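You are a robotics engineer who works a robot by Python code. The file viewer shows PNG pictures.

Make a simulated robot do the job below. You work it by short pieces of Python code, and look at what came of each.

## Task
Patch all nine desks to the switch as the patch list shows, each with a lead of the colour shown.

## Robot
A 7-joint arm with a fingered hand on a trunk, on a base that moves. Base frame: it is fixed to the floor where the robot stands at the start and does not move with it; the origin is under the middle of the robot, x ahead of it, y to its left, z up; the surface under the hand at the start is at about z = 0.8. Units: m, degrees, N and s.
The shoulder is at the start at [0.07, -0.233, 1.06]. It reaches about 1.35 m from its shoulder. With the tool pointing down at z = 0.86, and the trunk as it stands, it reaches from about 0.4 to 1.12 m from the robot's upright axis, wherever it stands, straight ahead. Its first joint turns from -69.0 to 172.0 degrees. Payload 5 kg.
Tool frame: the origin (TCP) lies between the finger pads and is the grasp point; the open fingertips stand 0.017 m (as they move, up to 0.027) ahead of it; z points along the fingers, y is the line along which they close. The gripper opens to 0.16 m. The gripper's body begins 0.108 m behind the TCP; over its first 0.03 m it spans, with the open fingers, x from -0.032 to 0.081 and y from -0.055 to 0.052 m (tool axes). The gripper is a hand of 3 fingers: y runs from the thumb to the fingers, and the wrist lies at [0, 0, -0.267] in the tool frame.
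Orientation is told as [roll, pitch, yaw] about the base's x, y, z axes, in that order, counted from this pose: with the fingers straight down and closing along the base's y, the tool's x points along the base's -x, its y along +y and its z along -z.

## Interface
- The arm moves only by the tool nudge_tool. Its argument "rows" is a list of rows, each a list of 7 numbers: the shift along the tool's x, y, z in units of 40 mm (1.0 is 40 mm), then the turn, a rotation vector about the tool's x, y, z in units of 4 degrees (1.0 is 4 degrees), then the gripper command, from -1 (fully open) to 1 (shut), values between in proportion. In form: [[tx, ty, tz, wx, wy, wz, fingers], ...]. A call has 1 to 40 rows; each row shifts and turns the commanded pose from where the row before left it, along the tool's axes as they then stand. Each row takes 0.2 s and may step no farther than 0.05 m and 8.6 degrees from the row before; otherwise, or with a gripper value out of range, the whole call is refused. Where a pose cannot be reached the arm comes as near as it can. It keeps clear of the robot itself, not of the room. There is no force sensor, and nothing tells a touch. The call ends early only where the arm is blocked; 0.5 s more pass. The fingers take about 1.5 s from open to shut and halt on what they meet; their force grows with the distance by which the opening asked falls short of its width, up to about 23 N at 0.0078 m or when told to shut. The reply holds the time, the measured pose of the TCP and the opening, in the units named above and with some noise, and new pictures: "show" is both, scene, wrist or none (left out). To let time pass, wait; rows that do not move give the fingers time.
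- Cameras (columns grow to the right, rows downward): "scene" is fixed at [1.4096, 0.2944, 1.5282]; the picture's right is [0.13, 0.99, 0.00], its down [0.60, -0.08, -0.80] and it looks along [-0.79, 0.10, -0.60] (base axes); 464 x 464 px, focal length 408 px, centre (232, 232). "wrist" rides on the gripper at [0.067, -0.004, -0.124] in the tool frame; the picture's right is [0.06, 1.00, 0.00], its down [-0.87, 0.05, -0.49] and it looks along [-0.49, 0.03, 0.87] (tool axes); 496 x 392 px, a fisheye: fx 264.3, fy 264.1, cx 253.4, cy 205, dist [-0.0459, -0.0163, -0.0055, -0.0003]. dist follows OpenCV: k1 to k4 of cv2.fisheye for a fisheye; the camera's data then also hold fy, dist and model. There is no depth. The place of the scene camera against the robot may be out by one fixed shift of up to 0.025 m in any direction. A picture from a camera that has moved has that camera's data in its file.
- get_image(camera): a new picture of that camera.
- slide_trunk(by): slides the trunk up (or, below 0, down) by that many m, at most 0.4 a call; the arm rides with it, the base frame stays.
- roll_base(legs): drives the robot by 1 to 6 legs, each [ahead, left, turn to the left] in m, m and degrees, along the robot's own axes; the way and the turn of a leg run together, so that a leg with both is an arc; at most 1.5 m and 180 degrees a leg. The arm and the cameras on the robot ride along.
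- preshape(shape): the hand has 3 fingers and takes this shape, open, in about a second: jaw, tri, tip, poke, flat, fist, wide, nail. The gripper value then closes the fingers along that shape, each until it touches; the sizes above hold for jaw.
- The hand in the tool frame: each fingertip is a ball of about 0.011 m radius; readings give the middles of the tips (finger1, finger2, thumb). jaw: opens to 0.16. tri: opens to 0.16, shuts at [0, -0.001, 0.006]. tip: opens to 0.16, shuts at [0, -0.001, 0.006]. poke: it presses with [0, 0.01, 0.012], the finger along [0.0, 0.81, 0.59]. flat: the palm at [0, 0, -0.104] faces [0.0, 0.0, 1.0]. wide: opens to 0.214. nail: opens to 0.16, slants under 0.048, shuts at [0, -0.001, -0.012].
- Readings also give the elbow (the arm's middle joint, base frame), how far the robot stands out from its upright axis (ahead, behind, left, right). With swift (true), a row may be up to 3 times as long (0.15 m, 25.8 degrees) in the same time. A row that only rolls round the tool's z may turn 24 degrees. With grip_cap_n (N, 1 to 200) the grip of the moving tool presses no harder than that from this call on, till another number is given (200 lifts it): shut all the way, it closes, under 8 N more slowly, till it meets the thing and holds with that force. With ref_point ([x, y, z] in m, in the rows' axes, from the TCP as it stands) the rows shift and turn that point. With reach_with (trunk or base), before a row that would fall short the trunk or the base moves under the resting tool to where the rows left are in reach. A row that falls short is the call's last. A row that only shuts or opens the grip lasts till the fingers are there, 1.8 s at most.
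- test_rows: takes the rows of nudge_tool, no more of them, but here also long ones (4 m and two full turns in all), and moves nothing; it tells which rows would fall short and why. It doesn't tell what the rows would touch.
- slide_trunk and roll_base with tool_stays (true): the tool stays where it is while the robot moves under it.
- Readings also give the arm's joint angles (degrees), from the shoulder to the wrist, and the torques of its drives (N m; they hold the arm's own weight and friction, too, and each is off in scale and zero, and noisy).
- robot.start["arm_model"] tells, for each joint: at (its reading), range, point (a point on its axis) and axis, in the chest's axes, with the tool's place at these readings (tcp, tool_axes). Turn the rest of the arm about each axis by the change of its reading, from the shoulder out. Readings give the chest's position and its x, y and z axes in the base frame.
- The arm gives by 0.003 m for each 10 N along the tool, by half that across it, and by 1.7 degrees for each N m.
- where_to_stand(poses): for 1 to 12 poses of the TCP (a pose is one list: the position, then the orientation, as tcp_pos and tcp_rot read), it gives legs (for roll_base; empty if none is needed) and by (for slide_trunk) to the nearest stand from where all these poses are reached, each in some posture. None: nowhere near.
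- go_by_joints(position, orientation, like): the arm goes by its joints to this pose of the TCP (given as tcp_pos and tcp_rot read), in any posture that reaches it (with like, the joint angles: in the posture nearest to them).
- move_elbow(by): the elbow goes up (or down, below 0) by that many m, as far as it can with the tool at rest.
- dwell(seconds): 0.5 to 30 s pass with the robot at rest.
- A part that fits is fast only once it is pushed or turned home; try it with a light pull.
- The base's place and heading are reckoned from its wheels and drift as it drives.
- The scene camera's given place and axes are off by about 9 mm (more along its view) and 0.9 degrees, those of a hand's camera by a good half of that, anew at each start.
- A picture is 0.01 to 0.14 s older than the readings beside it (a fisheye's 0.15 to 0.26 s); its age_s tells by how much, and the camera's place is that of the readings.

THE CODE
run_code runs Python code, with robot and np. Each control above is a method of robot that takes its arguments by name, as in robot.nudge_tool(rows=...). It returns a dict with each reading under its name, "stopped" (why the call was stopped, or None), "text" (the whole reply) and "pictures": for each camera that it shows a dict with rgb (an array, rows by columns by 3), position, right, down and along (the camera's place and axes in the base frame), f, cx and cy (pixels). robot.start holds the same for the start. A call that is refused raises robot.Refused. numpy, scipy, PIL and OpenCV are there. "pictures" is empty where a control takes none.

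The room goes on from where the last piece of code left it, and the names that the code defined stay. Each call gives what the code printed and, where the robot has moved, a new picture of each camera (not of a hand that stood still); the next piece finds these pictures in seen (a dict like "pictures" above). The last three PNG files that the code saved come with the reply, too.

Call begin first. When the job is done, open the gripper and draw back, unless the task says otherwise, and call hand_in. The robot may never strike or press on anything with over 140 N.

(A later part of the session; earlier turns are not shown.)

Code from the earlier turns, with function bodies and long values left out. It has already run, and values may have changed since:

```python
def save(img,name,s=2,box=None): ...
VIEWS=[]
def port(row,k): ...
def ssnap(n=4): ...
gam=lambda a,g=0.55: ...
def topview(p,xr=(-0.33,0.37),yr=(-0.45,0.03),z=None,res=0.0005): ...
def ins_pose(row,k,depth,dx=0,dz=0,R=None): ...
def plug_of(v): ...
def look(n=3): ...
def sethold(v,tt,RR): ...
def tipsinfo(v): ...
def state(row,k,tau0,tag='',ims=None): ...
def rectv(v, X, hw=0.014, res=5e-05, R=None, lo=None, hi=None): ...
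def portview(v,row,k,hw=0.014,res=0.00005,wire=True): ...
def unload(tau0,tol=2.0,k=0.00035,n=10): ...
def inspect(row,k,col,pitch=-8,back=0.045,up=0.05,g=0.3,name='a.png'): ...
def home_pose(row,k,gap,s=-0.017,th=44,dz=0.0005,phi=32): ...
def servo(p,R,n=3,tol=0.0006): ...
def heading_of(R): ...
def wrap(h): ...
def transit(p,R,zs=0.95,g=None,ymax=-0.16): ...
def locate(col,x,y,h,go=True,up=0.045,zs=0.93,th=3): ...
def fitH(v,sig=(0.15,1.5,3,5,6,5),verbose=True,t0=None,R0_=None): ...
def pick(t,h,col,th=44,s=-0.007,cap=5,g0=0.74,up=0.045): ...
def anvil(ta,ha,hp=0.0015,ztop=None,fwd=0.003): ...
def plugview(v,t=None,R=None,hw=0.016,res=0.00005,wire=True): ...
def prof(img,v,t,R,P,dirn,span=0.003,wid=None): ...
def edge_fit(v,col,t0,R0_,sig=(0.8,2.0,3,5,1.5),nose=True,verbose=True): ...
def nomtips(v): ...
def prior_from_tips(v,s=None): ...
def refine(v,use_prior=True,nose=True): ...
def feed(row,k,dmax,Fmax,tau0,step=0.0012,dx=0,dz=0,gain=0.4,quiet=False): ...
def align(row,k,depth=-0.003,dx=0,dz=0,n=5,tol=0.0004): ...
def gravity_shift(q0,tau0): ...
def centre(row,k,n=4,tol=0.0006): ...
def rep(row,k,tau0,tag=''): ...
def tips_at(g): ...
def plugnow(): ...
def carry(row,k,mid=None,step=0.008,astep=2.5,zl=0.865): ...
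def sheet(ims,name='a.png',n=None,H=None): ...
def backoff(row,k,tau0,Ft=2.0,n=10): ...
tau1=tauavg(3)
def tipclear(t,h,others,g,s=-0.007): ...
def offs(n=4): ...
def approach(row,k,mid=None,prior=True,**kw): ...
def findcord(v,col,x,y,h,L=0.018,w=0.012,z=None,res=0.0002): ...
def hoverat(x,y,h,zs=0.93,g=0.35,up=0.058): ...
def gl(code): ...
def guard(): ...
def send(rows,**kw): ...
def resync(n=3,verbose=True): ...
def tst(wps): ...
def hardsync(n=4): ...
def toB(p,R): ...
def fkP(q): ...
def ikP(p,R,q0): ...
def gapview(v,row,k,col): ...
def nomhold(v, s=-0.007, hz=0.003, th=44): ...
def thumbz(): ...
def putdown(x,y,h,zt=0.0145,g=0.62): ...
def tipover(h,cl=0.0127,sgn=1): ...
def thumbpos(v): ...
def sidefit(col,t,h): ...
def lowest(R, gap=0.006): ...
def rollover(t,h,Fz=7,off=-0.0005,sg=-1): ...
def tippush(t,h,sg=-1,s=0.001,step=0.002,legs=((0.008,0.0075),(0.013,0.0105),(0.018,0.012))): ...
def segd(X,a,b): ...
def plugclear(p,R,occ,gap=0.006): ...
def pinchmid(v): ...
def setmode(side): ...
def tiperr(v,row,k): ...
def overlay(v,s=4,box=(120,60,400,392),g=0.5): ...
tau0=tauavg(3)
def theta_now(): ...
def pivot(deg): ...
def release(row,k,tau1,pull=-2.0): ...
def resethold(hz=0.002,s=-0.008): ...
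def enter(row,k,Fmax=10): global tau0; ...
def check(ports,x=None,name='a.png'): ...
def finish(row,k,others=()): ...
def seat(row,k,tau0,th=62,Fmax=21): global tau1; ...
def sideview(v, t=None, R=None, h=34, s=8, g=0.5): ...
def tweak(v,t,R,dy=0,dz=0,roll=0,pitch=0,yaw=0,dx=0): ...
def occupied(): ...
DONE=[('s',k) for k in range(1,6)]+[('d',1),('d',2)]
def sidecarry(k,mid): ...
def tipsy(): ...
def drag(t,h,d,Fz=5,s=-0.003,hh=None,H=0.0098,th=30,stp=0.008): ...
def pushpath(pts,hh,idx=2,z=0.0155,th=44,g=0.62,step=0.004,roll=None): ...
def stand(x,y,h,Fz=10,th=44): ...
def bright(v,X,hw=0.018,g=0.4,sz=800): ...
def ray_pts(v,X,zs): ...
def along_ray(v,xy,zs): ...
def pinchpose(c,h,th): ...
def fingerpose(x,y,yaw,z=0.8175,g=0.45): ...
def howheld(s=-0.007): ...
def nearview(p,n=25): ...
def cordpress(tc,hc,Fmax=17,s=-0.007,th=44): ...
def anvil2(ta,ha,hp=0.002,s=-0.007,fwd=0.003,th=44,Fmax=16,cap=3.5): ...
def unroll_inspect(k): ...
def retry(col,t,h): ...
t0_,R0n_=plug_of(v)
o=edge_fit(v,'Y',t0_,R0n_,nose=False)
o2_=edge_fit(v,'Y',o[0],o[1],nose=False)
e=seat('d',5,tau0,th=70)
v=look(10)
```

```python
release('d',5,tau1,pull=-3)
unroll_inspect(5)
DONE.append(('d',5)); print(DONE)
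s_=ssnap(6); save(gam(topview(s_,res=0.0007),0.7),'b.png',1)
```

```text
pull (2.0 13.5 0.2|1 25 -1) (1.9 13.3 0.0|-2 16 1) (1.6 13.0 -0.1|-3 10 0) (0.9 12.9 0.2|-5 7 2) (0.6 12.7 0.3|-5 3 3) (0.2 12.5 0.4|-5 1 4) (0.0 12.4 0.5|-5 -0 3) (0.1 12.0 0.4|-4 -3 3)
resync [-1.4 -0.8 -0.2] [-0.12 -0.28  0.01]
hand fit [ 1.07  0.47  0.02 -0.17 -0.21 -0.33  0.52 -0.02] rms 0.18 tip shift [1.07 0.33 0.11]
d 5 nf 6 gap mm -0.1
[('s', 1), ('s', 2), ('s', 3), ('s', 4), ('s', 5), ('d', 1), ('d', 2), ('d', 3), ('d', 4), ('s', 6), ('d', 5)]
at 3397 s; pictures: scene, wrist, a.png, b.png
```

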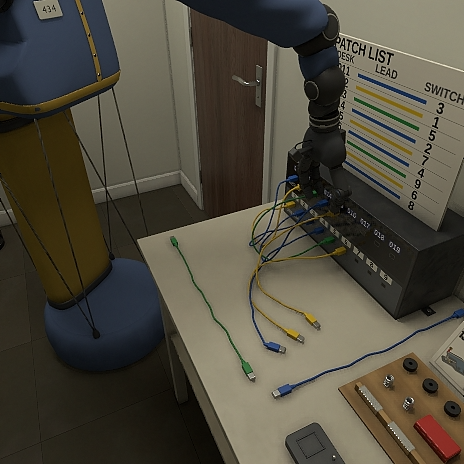

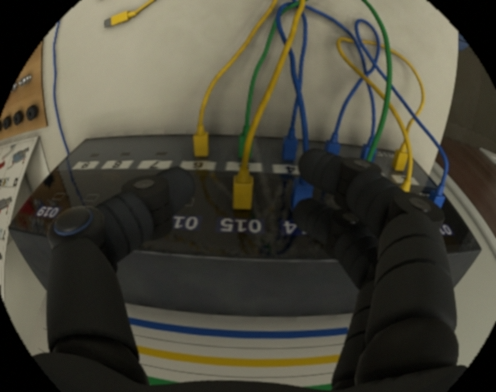

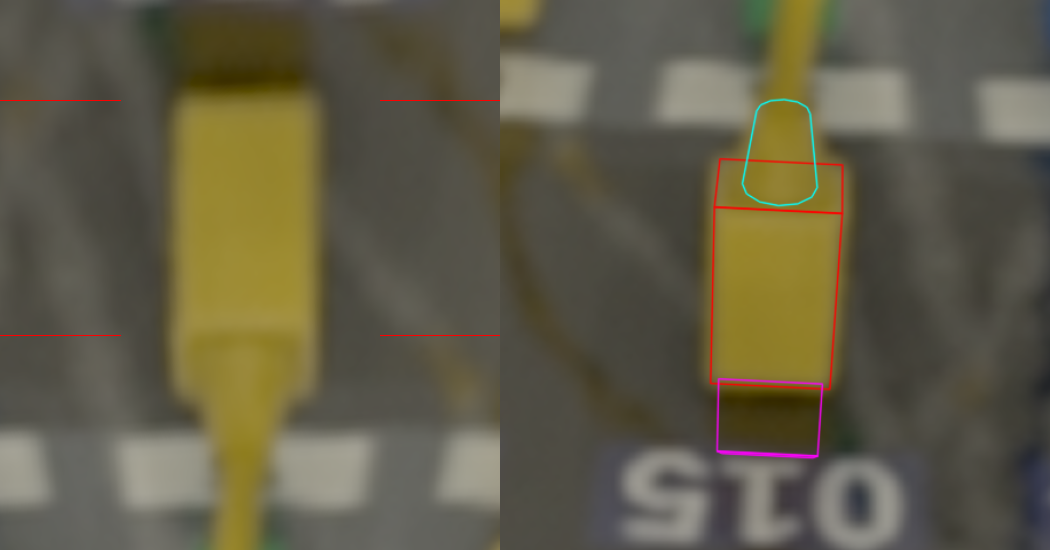

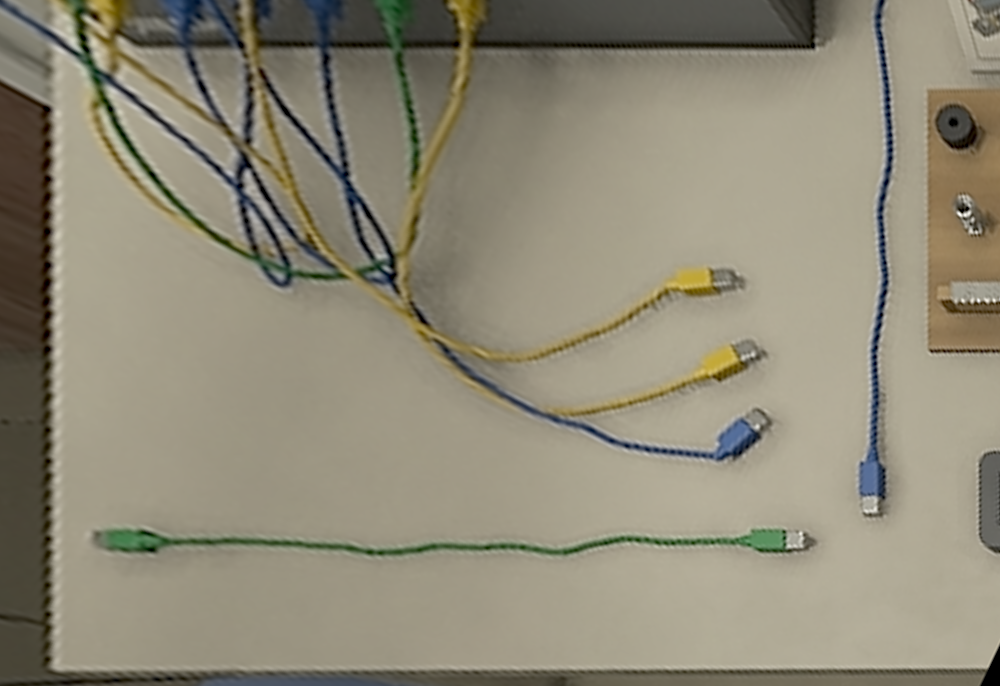

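```python
ta,ha,v,ima_=locate('Y',0.1763,-0.2214,30,go=True,zs=1.02); ha=wrap(ha); print(ta,ha)
t,h,v,im=locate('Y',0.156,-0.169,3,go=False); h=wrap(h); print(t,h)
resync()
print(tipclear(t,h,[(ta,ha)],0.77))
sheet([ima_,im,gam(v['rgb'],0.7)])
```

```text
plug Y [ 0.1766 -0.2249  0.8057] h 25.2 rms 0.045 rp [0. 0.]
[ 0.1766 -0.2249  0.8057] 25.244334510509603
plug Y [ 0.1578 -0.1674  0.8057] h 6.4 rms 0.043 rp [0. 0.]
[ 0.1578 -0.1674  0.8057] 6.358094149082248
resync [-2.2  0.6 -2.2] [-0.11 -0.14  0.21]
[np.float64(63.2), np.float64(21.6)]
at 3409 s; pictures: scene, wrist, a.png
```

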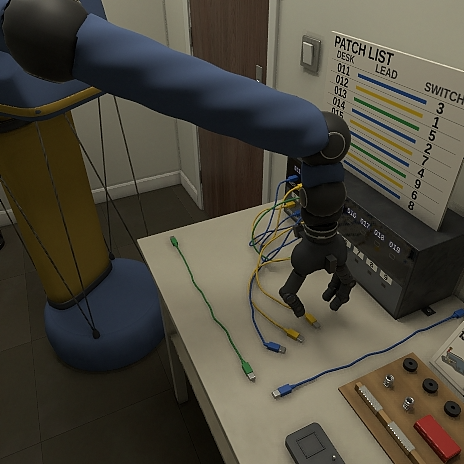

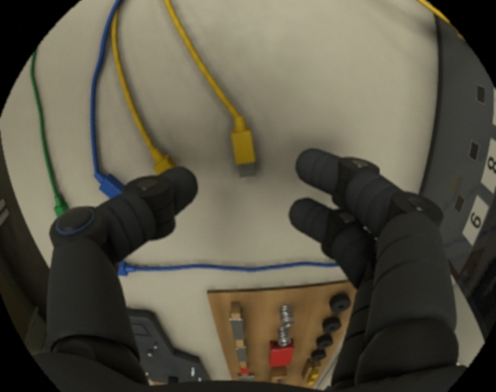

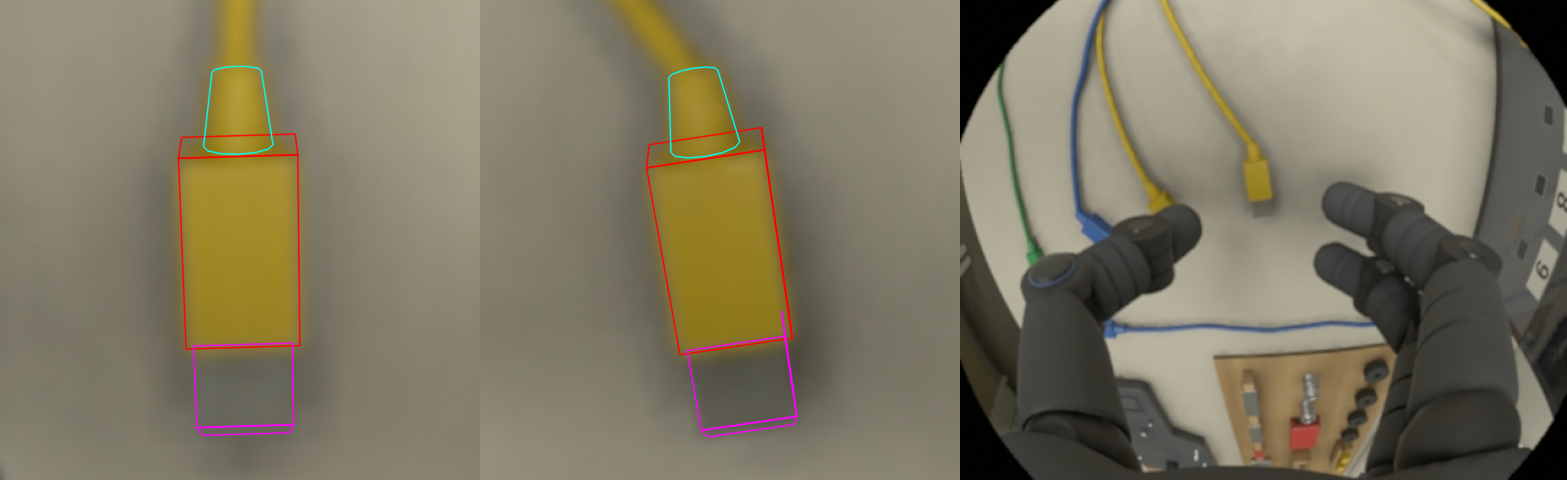

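```python
setmode(False)
ims=pick(t,h,'Y',g0=0.77)
print([round(1000*float(np.linalg.norm(np.array(v_['tips'][0])-np.array(v_['tips'][2]))),1) for v_ in VIEWS[-4:] if v_ is not None and 'tips' in v_])
sheet(ims+howheld())
```

```text
hand fit [ 0.07  0.25  2.46 -1.13  0.7  -0.23 -7.52  1.99] rms 0.25 tip shift [0.07 0.15 2.16]
touch 5.3 pressed 4.8 [  1.7   2.7 -10.5]
hand fit [ 0.14  1.33 -0.78 -2.71  2.88  4.27 -4.75 -0.93] rms 0.31 tip shift [ 0.04  3.11 -2.05]
hand fit [ 0.02 -1.71 -2.31  1.57  4.82 -6.1  -3.36 -1.37] rms 0.30 tip shift [-0.21 -4.27 -4.4 ]
tips in plug frame [[-6.1, 15.5, 7.5], [8.0, -3.1, 26.9], [-5.7, -17.0, 7.9]] gap 0.004
[76.2, 44.2, 32.3, 32.5]
at 3432 s; pictures: scene, wrist, a.png
```

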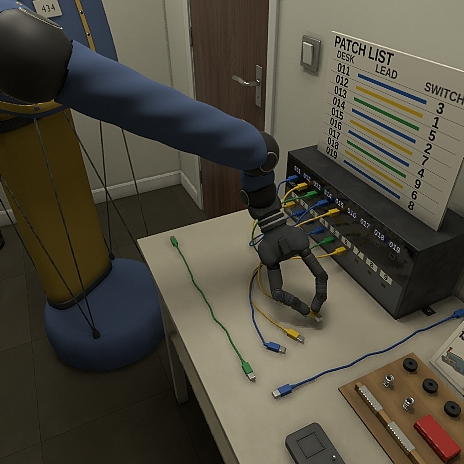

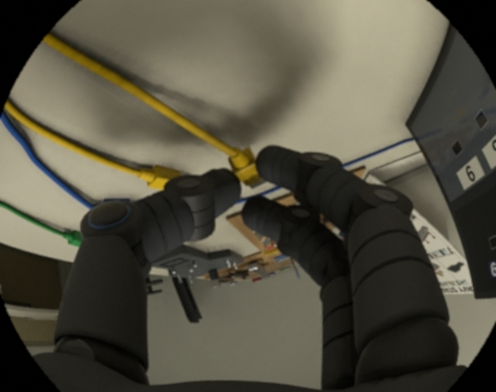

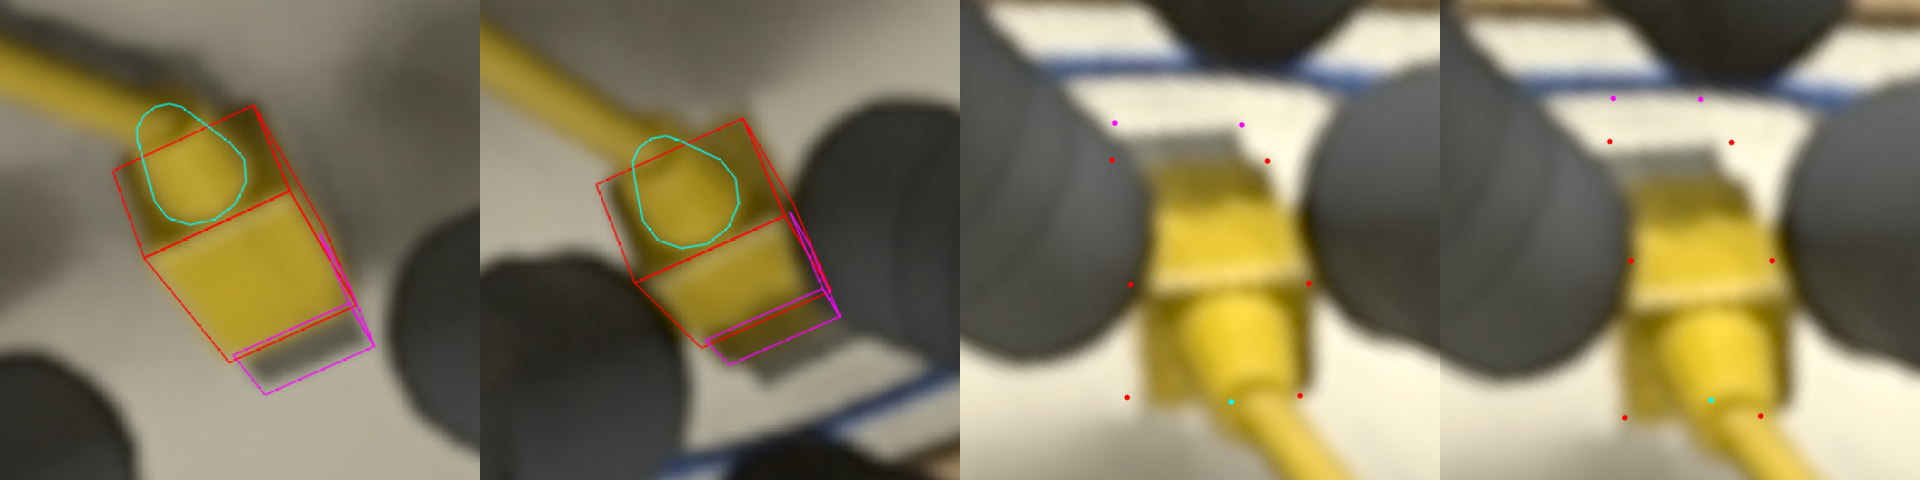

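```python
setmode(False)
v,ims=anvil2(ta,ha,hp=0.002,Fmax=12,cap=5)
sheet(ims)
```

```text
resync [0.5 0.3 3.2] [ 0.2   0.31 -0.44]
(0.1 9.2|0) (0.2 8.9|0) (0.4 8.0|-2) (0.3 7.3|-4) (0.5 7.0|-5) (0.2 6.8|-5) (-0.4 6.8|-7) (-0.2 6.2|-7) (-0.3 3.5|-4) (-0.5 3.1|-6) (-0.1 3.2|-6) (-0.2 3.0|-9) (-0.5 2.6|-13)
F [ -0.4   0.9 -10.5] tips 28.6
at 3458 s; pictures: scene, wrist, a.png
```

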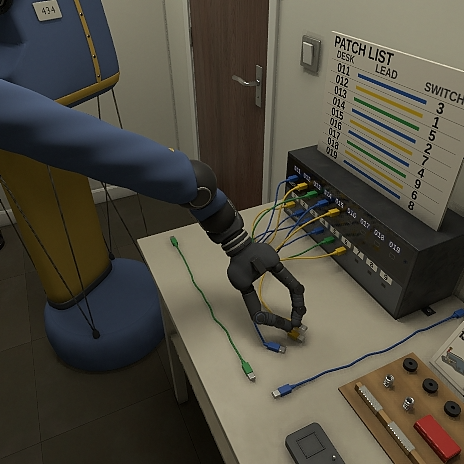

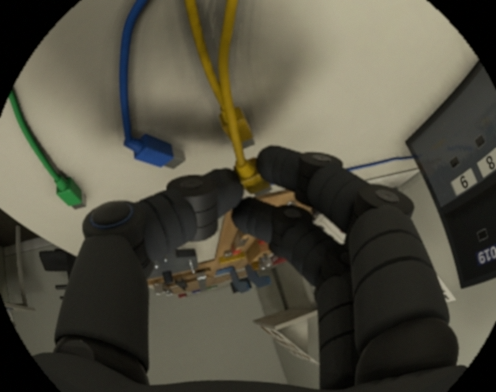

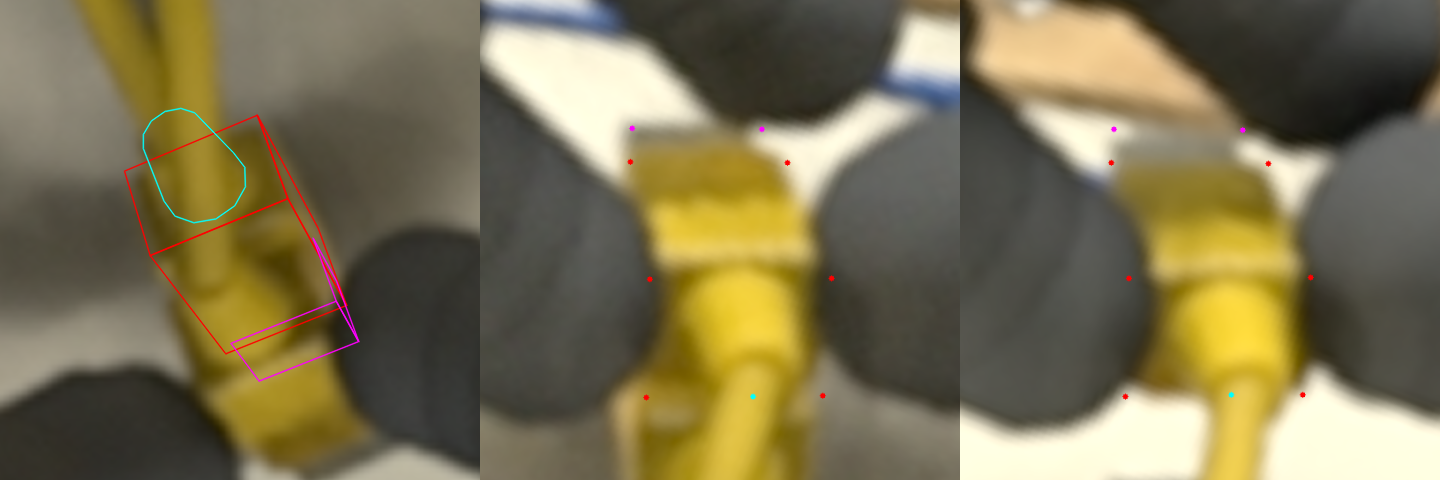

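```python
v=resethold(hz=0.002,s=-0.008)
print(plugclear(*ins_pose('s',7,0.0),DONE))
v=approach('s',7,mid=[(0.13,-0.17,0.885,55),(0.095,-0.12,0.875,85)],zl=0.885,prior=False)
```

```text
tips in plug frame [[-8.3, 14.0, 1.5], [4.8, -11.6, 18.4], [-7.8, -17.3, 2.5]] gap 0.0023
[(np.float64(10.6), 'dip', 's', 6), (np.float64(12.4), 'dip', 'scord', 6), (np.float64(16.1), 'ball', 's', 6)]
edge fit [-0.32 -0.98 -0.    2.19 -1.32] tip shift [-0.02 -0.88 -1.91] fr0.0 fr-0.0 fr-0.0 fr-0.0 re-0.0 re0.0 re0.1 re-0.1 re-0.1 re0.2 no-0.1
tips in plug frame [[-8.7, 14.1, 1.9], [4.3, -10.8, 19.8], [-7.5, -17.1, 3.5]] gap 0.0024
aligned 7 [ 0.03 -0.29  0.02] [-0.1  0.   0. ]
edge fit [-0.4   0.03 -0.64  0.02 -1.3 ] tip shift [-0.01 -0.95  0.02] fr0.1 fr0.0 fr-0.0 fr-0.0 re0.0 re0.0 re0.1 re-0.1 re-0.1 re0.3 no-0.1
tips in plug frame [[-8.6, 14.2, 1.7], [4.4, -10.7, 19.8], [-7.5, -17.0, 3.6]] gap 0.0024
aligned 7 [ 0.2  -0.03 -0.38] [ 0.2 -0.2  0. ]
at 3475 s; pictures: scene, wrist, a.png
```

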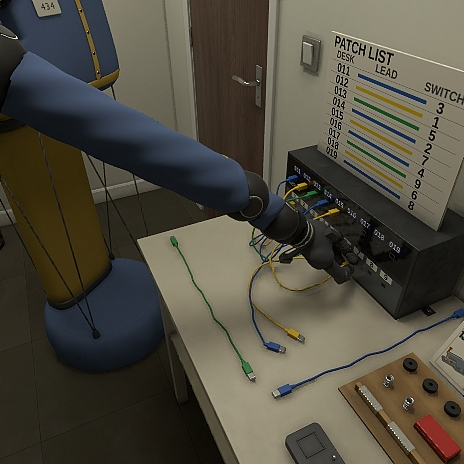

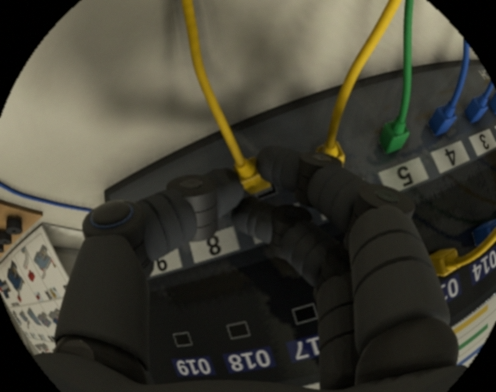

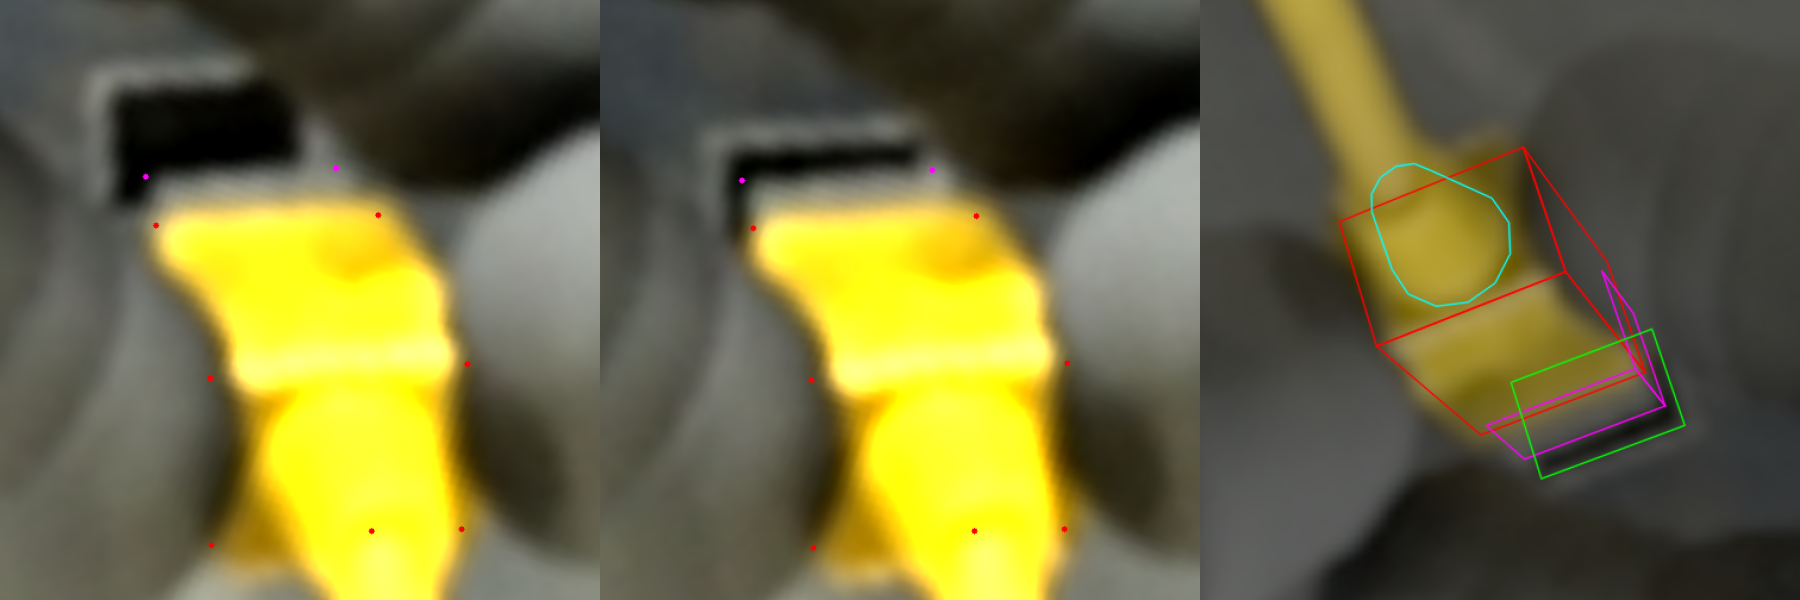

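```python
tweak(v,*plug_of(v),dy=-0.3); align('s',7)
e=enter('s',7); tipsy()
```

```text
aligned 7 [-0.11  0.12  0.02] [-0.3  0.1  0. ]
feed (-0.1 -2.7 -0.0|0 1 -0) (-0.6 -2.1 -0.8|0 -0 0) (-0.2 -0.7 -0.2|0 0 -0) (-0.0 0.5 0.4|0 0 -0) (0.8 2.1 0.3|1 2 -0) (-0.3 2.1 0.2|0 2 -0) (0.6 2.9 0.1|0 4 -0) (0.8 3.4 -0.2|1 7 -0) (0.5 4.1 0.3|-0 8 -1) (0.6 4.3 -0.1|0 9 -1) (0.7 6.5 -0.2|1 8 -2) (0.7 7.1 0.2|1 9 -1)
depth 7.1 theta 46.3
tip centres y [-26.  -13.8 -25.8] nail y [-17.4  -5.2 -17.2]
at 3495 s; pictures: scene, wrist, a.png
```

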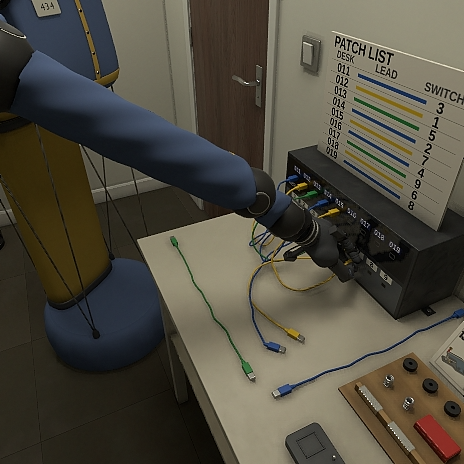

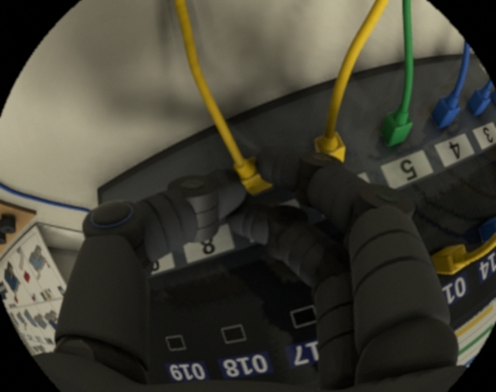

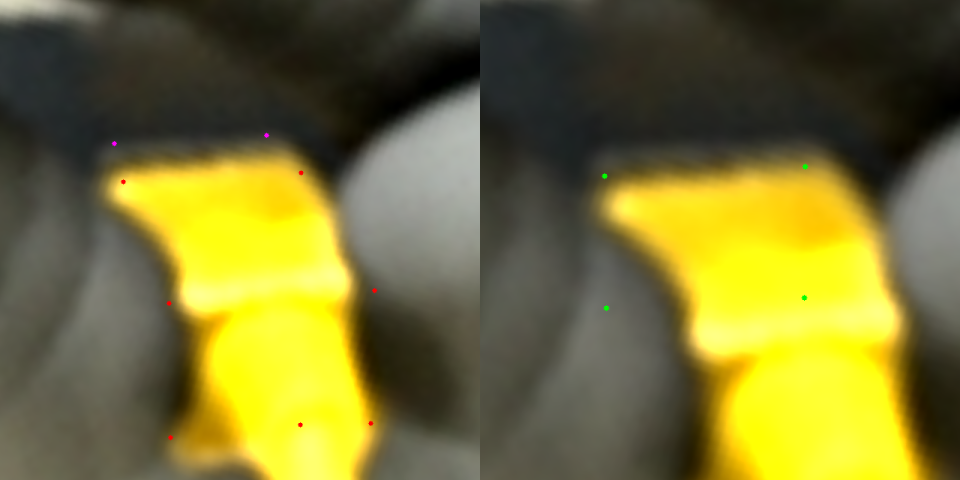

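```python
e=seat('s',7,tau0); print(e); tipsy()
```

```text
backoff F [-1.   1.8  1.2]
centred 7 [ 0.1  6.5 -0.1]
feed (0.2 6.5 0.0|0 1 -0) (0.3 6.7 0.0|-0 2 -0) (0.3 6.8 -0.0|0 2 -0) (0.6 7.2 0.0|1 5 -1) (0.3 7.6 0.6|1 6 -0) (0.4 8.2 0.7|1 9 -1) (0.4 9.1 0.7|1 11 -1) (0.5 12.4 0.8|2 9 -1) (0.6 12.8 1.4|2 8 0) (0.4 13.1 1.0|2 9 -0) (0.2 13.4 0.7|2 11 -1) (0.2 13.4 0.7|2 12 -1) (-0.0 13.7 1.0|2 14 1) (0.1 14.0 0.9|3 16 1) (0.1 14.2 0.5|3 19 -1) (-0.1 14.4 0.4|0 22 -2)
[-0.0001  0.0144  0.0004]
tip centres y [-18.4 -11.7 -19. ] nail y [-7.8 -1.1 -8.5]
at 3524 s; pictures: scene, wrist, b.png
```

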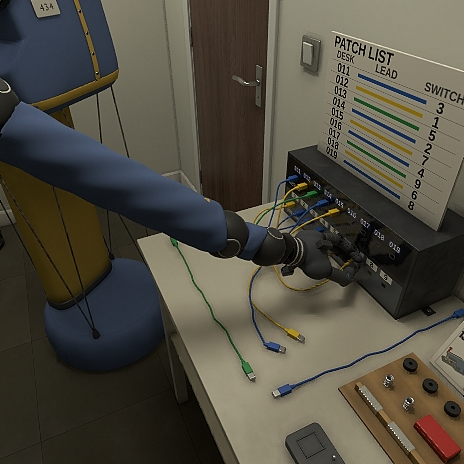

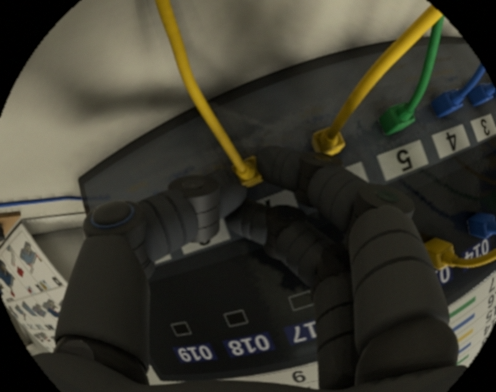

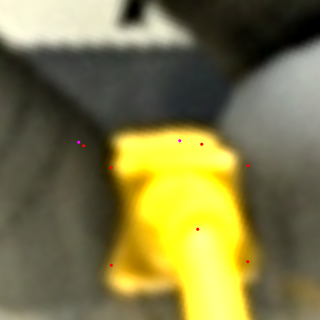

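```python
release('s',7,tau1)
v=check([('s',7),('s',6),('d',5)],x=port('s',7)[0])
DONE.append(('s',7))
s_=ssnap(6); save(gam(topview(s_,res=0.0007),0.7),'b.png',1)
```

```text
pull (-0.2 14.4 0.4|-0 22 -2) (-0.2 14.3 0.7|1 19 -0) (-0.4 13.9 0.8|-2 10 -0) (-0.7 13.6 1.0|-3 6 0) (-0.8 13.3 1.2|-3 2 1) (-0.8 13.0 1.3|-2 -0 1) (-1.1 12.9 1.5|-3 -3 2)
resync [ 0.4 -3.9 -0.9] [ 0.05 -0.15  0.21]
s 7 gap 0.4 rms 0.15; s 6 gap 0.3 rms 0.16; d 5 gap 3.3 rms 0.28;
at 3551 s; pictures: scene, wrist, a.png, b.png
```

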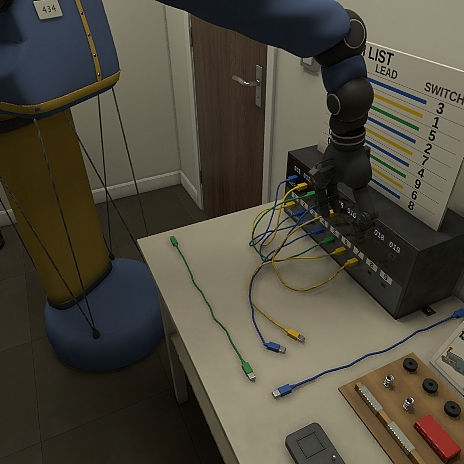

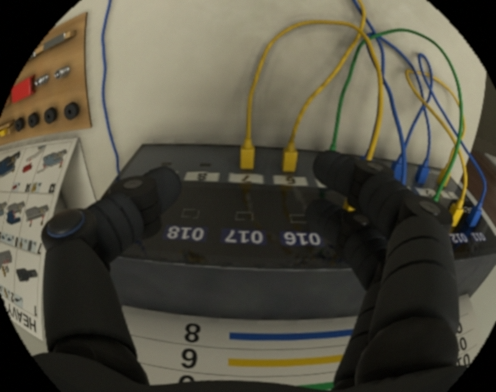

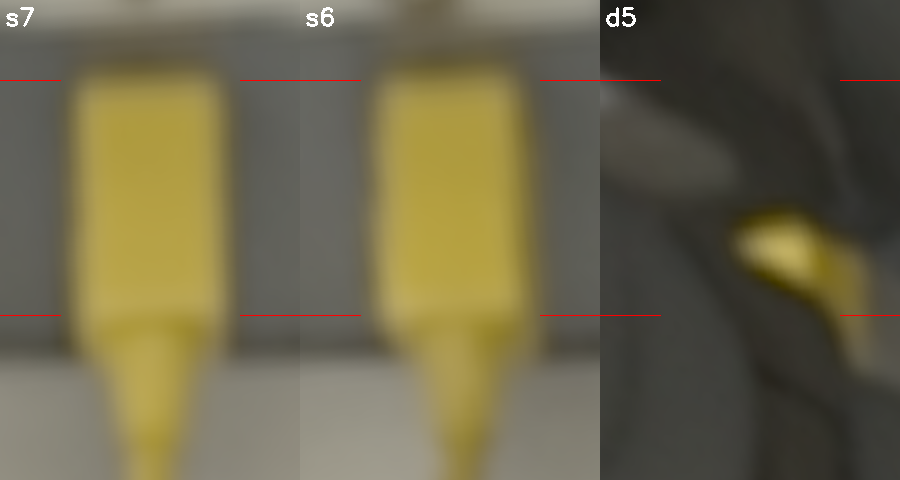

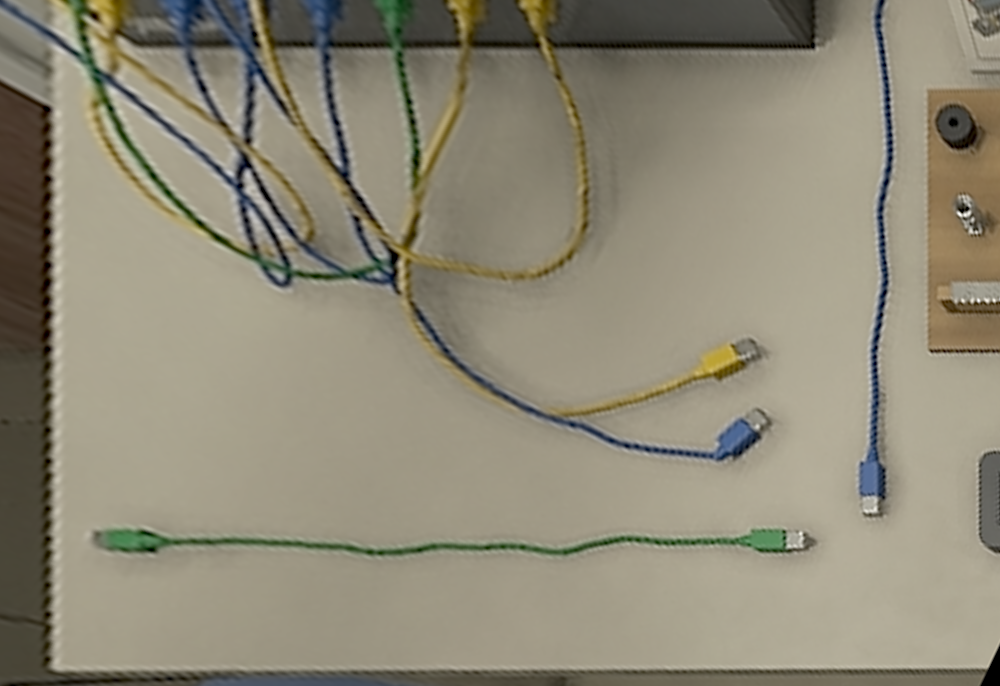

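```python
ta,ha,v,ima_=locate('Y',0.1766,-0.225,25,go=True,zs=1.02); ha=wrap(ha); print(ta,ha)
t,h,v,im=locate('B',0.1868,-0.279,41,go=False); h=wrap(h); print(t,h)
resync()
print(tipclear(t,h,[(ta,ha),(np.array([0.208,-0.354,0.8057]),0)],0.77))
sheet([ima_,im,gam(v['rgb'],0.7)],'b.png')
setmode(False)
ims=pick(t,h,'B',g0=0.77)
print([round(1000*float(np.linalg.norm(np.array(v_['tips'][0])-np.array(v_['tips'][2]))),1) for v_ in VIEWS[-4:] if v_ is not None and 'tips' in v_])
sheet(ims+howheld())
```

```text
plug Y [ 0.1765 -0.2239  0.8057] h 25.1 rms 0.038 rp [0. 0.]
[ 0.1765 -0.2239  0.8057] 25.05256053056968
plug B [ 0.1871 -0.279   0.8057] h 40.7 rms 0.049 rp [0. 0.]
[ 0.1871 -0.279   0.8057] 40.65820644748476
resync [2.4 0.4 0.9] [ 0.06  0.1  -0.01]
[np.float64(21.8), np.float64(33.0)]
hand fit [-0.01  0.94  0.05 -0.62  0.49  0.59  9.72  9.18] rms 0.33 tip shift [-0.02  1.19 -0.16]
touch 4.3 pressed 2.1 [  0.3   2.1 -10. ]
hand fit [ 0.03  0.69  0.09  0.29  5.6  -1.56 11.73  2.84] rms 0.36 tip shift [-0.09  0.03 -2.29]
hand fit [-0.01 -0.37 -1.34  2.11 -0.44  1.3   9.25  3.07] rms 0.39 tip shift [-0.01  0.18 -1.14]
tips in plug frame [[-9.0, 14.9, 7.2], [7.5, 0.5, 27.5], [-9.7, -17.5, 9.5]] gap 0.0081
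[74.8, 43.6, 32.4, 32.4]
at 3586 s; pictures: scene, wrist, b.png, a.png
```

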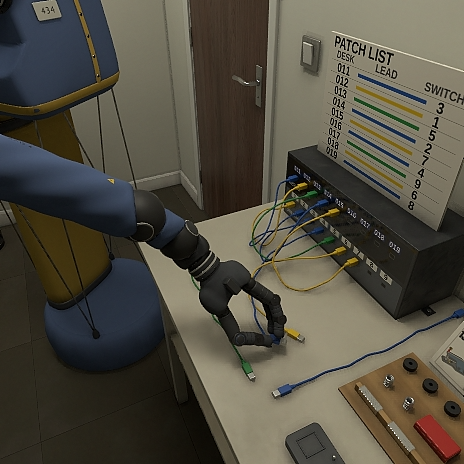

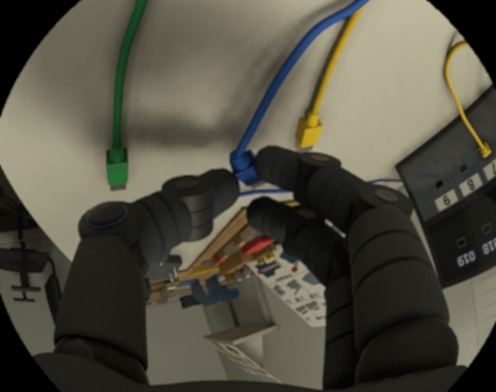

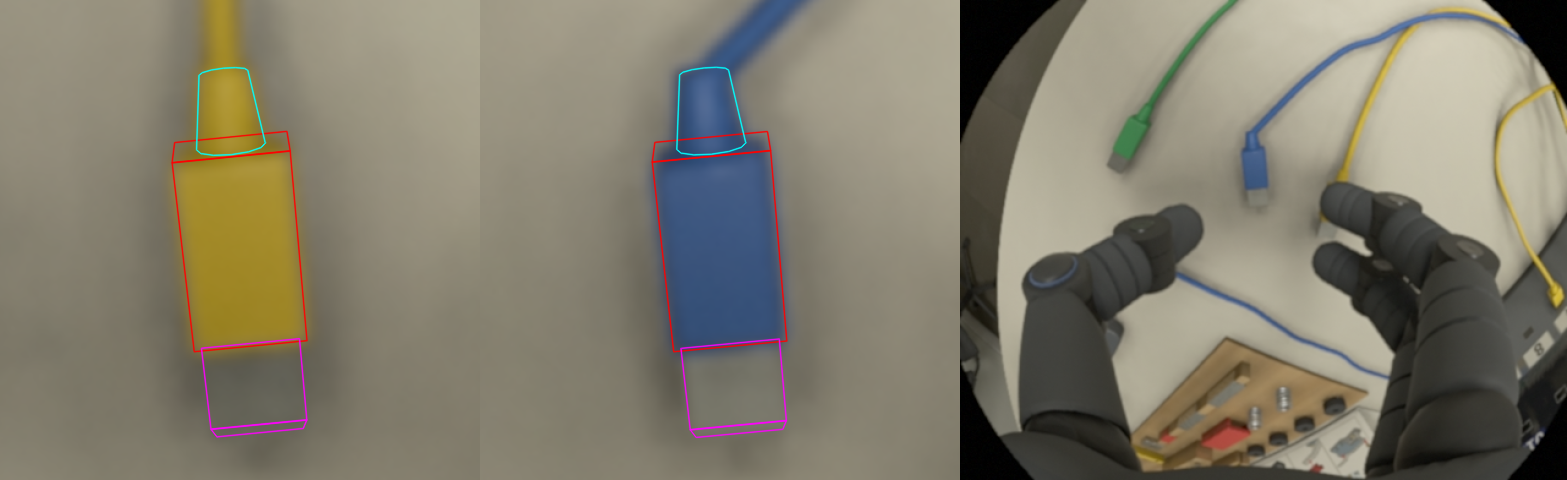

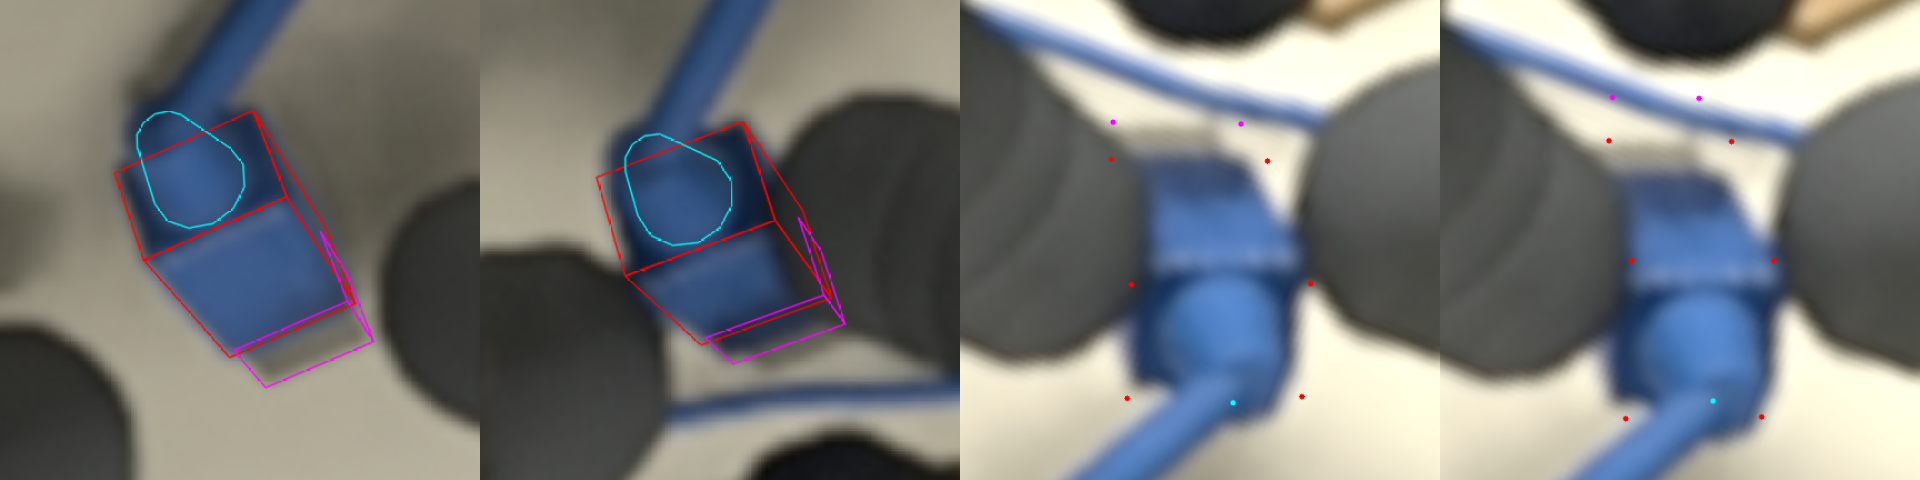

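```python
setmode(False)
v,ims=anvil2(ta,ha,hp=0.002,Fmax=12,cap=5)
sheet(ims)
```

```text
resync [-4.3 -1.2  1.2] [-0.14 -0.35  0.07]
(0.0 8.8|-1) (-0.2 8.3|-1) (0.2 7.9|-5) (0.2 7.2|-6) (0.2 6.8|-7) (-0.0 6.6|-7) (0.8 5.5|-7) (0.1 3.9|-6) (0.1 3.8|-6) (-0.2 1.7|-6) (-0.5 1.5|-8) (-0.6 1.5|-11) (-0.6 1.1|-13)
F [  0.8   1.6 -10.9] tips 28.8
at 3611 s; pictures: scene, wrist, a.png
```

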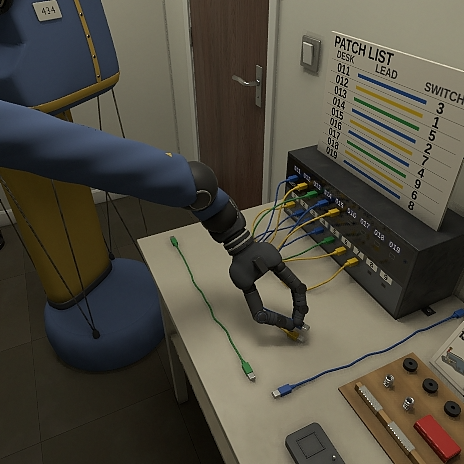

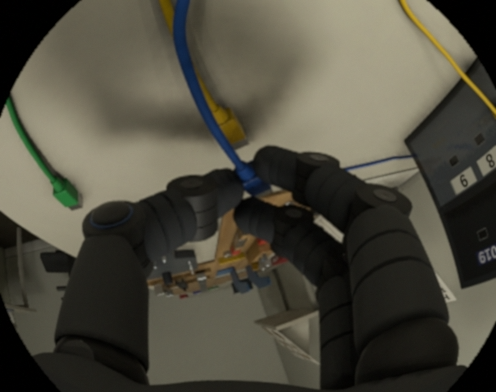

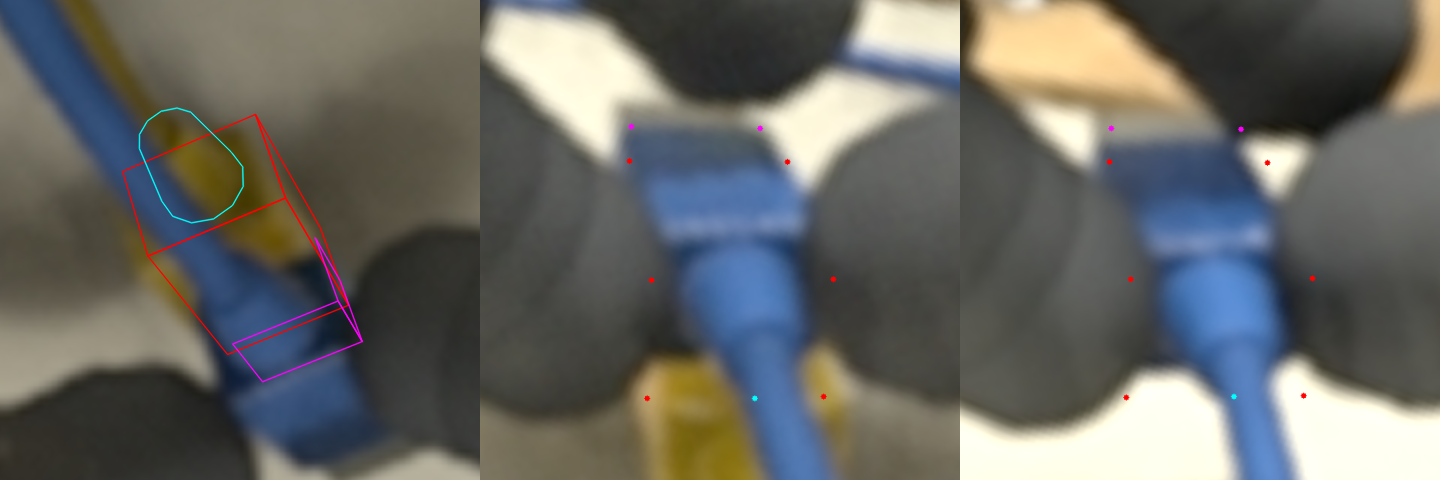

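```python
v=resethold(hz=0.001,s=-0.009)
print(plugclear(*ins_pose('d',6,0.0),DONE))
v=approach('d',6,mid=[(0.11,-0.20,0.94,55),(0.055,-0.14,0.955,85)],zl=0.895,prior=False)
```

```text
tips in plug frame [[-9.1, 13.1, -0.1], [6.8, -8.5, 17.8], [-8.9, -16.3, 2.1]] gap 0.0023
[(np.float64(9.2), 'dip', 'd', 5), (np.float64(10.9), 'dip', 'dcord', 5), (np.float64(14.6), 'ball', 'd', 5)]
edge fit [ 0.44 -0.25 -2.18  0.91  1.29] tip shift [-0.01  0.99 -0.65] fr-0.0 fr0.1 fr-0.0 fr0.0 re0.2 re0.1 re-0.1 re-0.1 re-0.2 re0.1 no0.1
tips in plug frame [[-8.3, 13.3, 0.4], [6.5, -9.6, 17.9], [-9.0, -17.1, 1.8]] gap 0.0022
aligned 11 [-0.3   0.92 -1.04] [ 0.1 -0.3  0.2]
edge fit [ 0.15  0.15 -1.19 -0.38 -0.84] tip shift [-0.   -0.21  0.32] fr0.0 fr0.0 fr-0.1 fr0.1 re0.2 re0.1 re-0.1 re-0.2 re-0.1 re0.2 no-0.1
tips in plug frame [[-9.1, 12.8, 0.2], [5.2, -8.8, 18.3], [-8.2, -16.6, 1.8]] gap 0.0042
aligned 11 [-0.17  0.32 -0.03] [ 0.1 -0.2  0.1]
at 3632 s; pictures: scene, wrist, a.png
```

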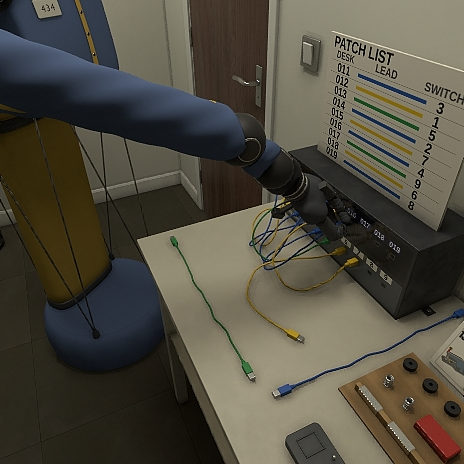

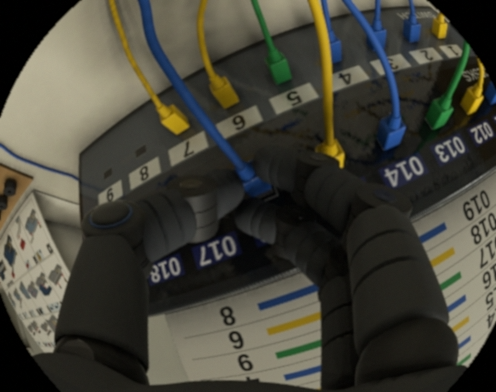

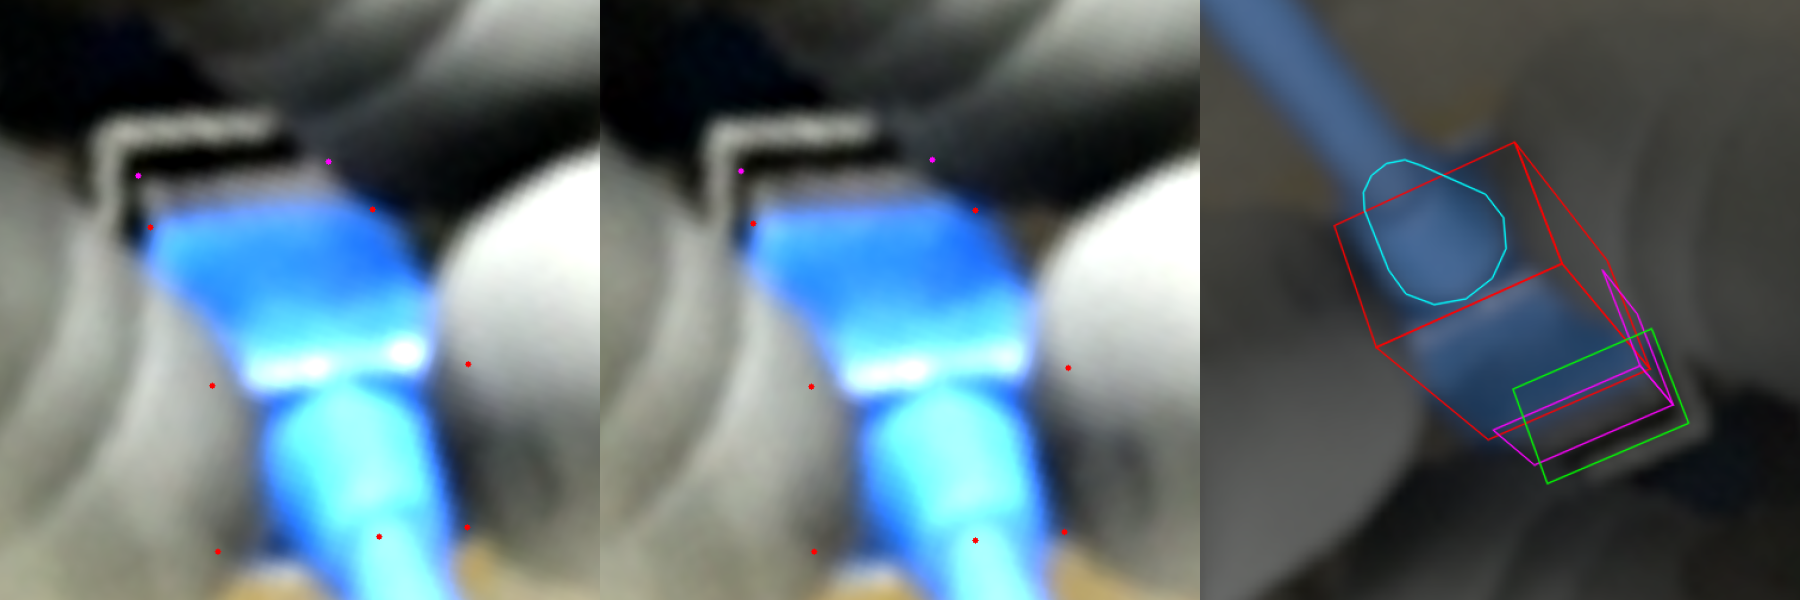

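```python
e=enter('d',6); tipsy()
```

```text
feed (-0.2 -2.7 -0.0|-0 -0 0) (-0.9 -2.9 0.3|-0 0 0) (-0.8 -0.9 -0.3|-0 -0 -0) (0.8 -0.2 0.2|0 1 0) (-0.5 1.0 0.1|-1 1 -0) (-0.1 1.3 -0.4|-0 4 0) (-0.4 1.6 -0.9|0 6 -0) (-0.1 2.2 -0.5|-0 7 -1) (-0.0 4.0 -0.3|-0 5 0) (-0.2 4.2 -0.8|-1 7 -1) (0.0 4.7 -0.3|-0 10 -1) (0.3 5.6 -0.5|0 11 -1)
depth 5.6 theta 44.6
tip centres y [-27.9 -15.2 -27.2] nail y [-19.6  -6.9 -18.8]
at 3650 s; pictures: scene, wrist, a.png
```

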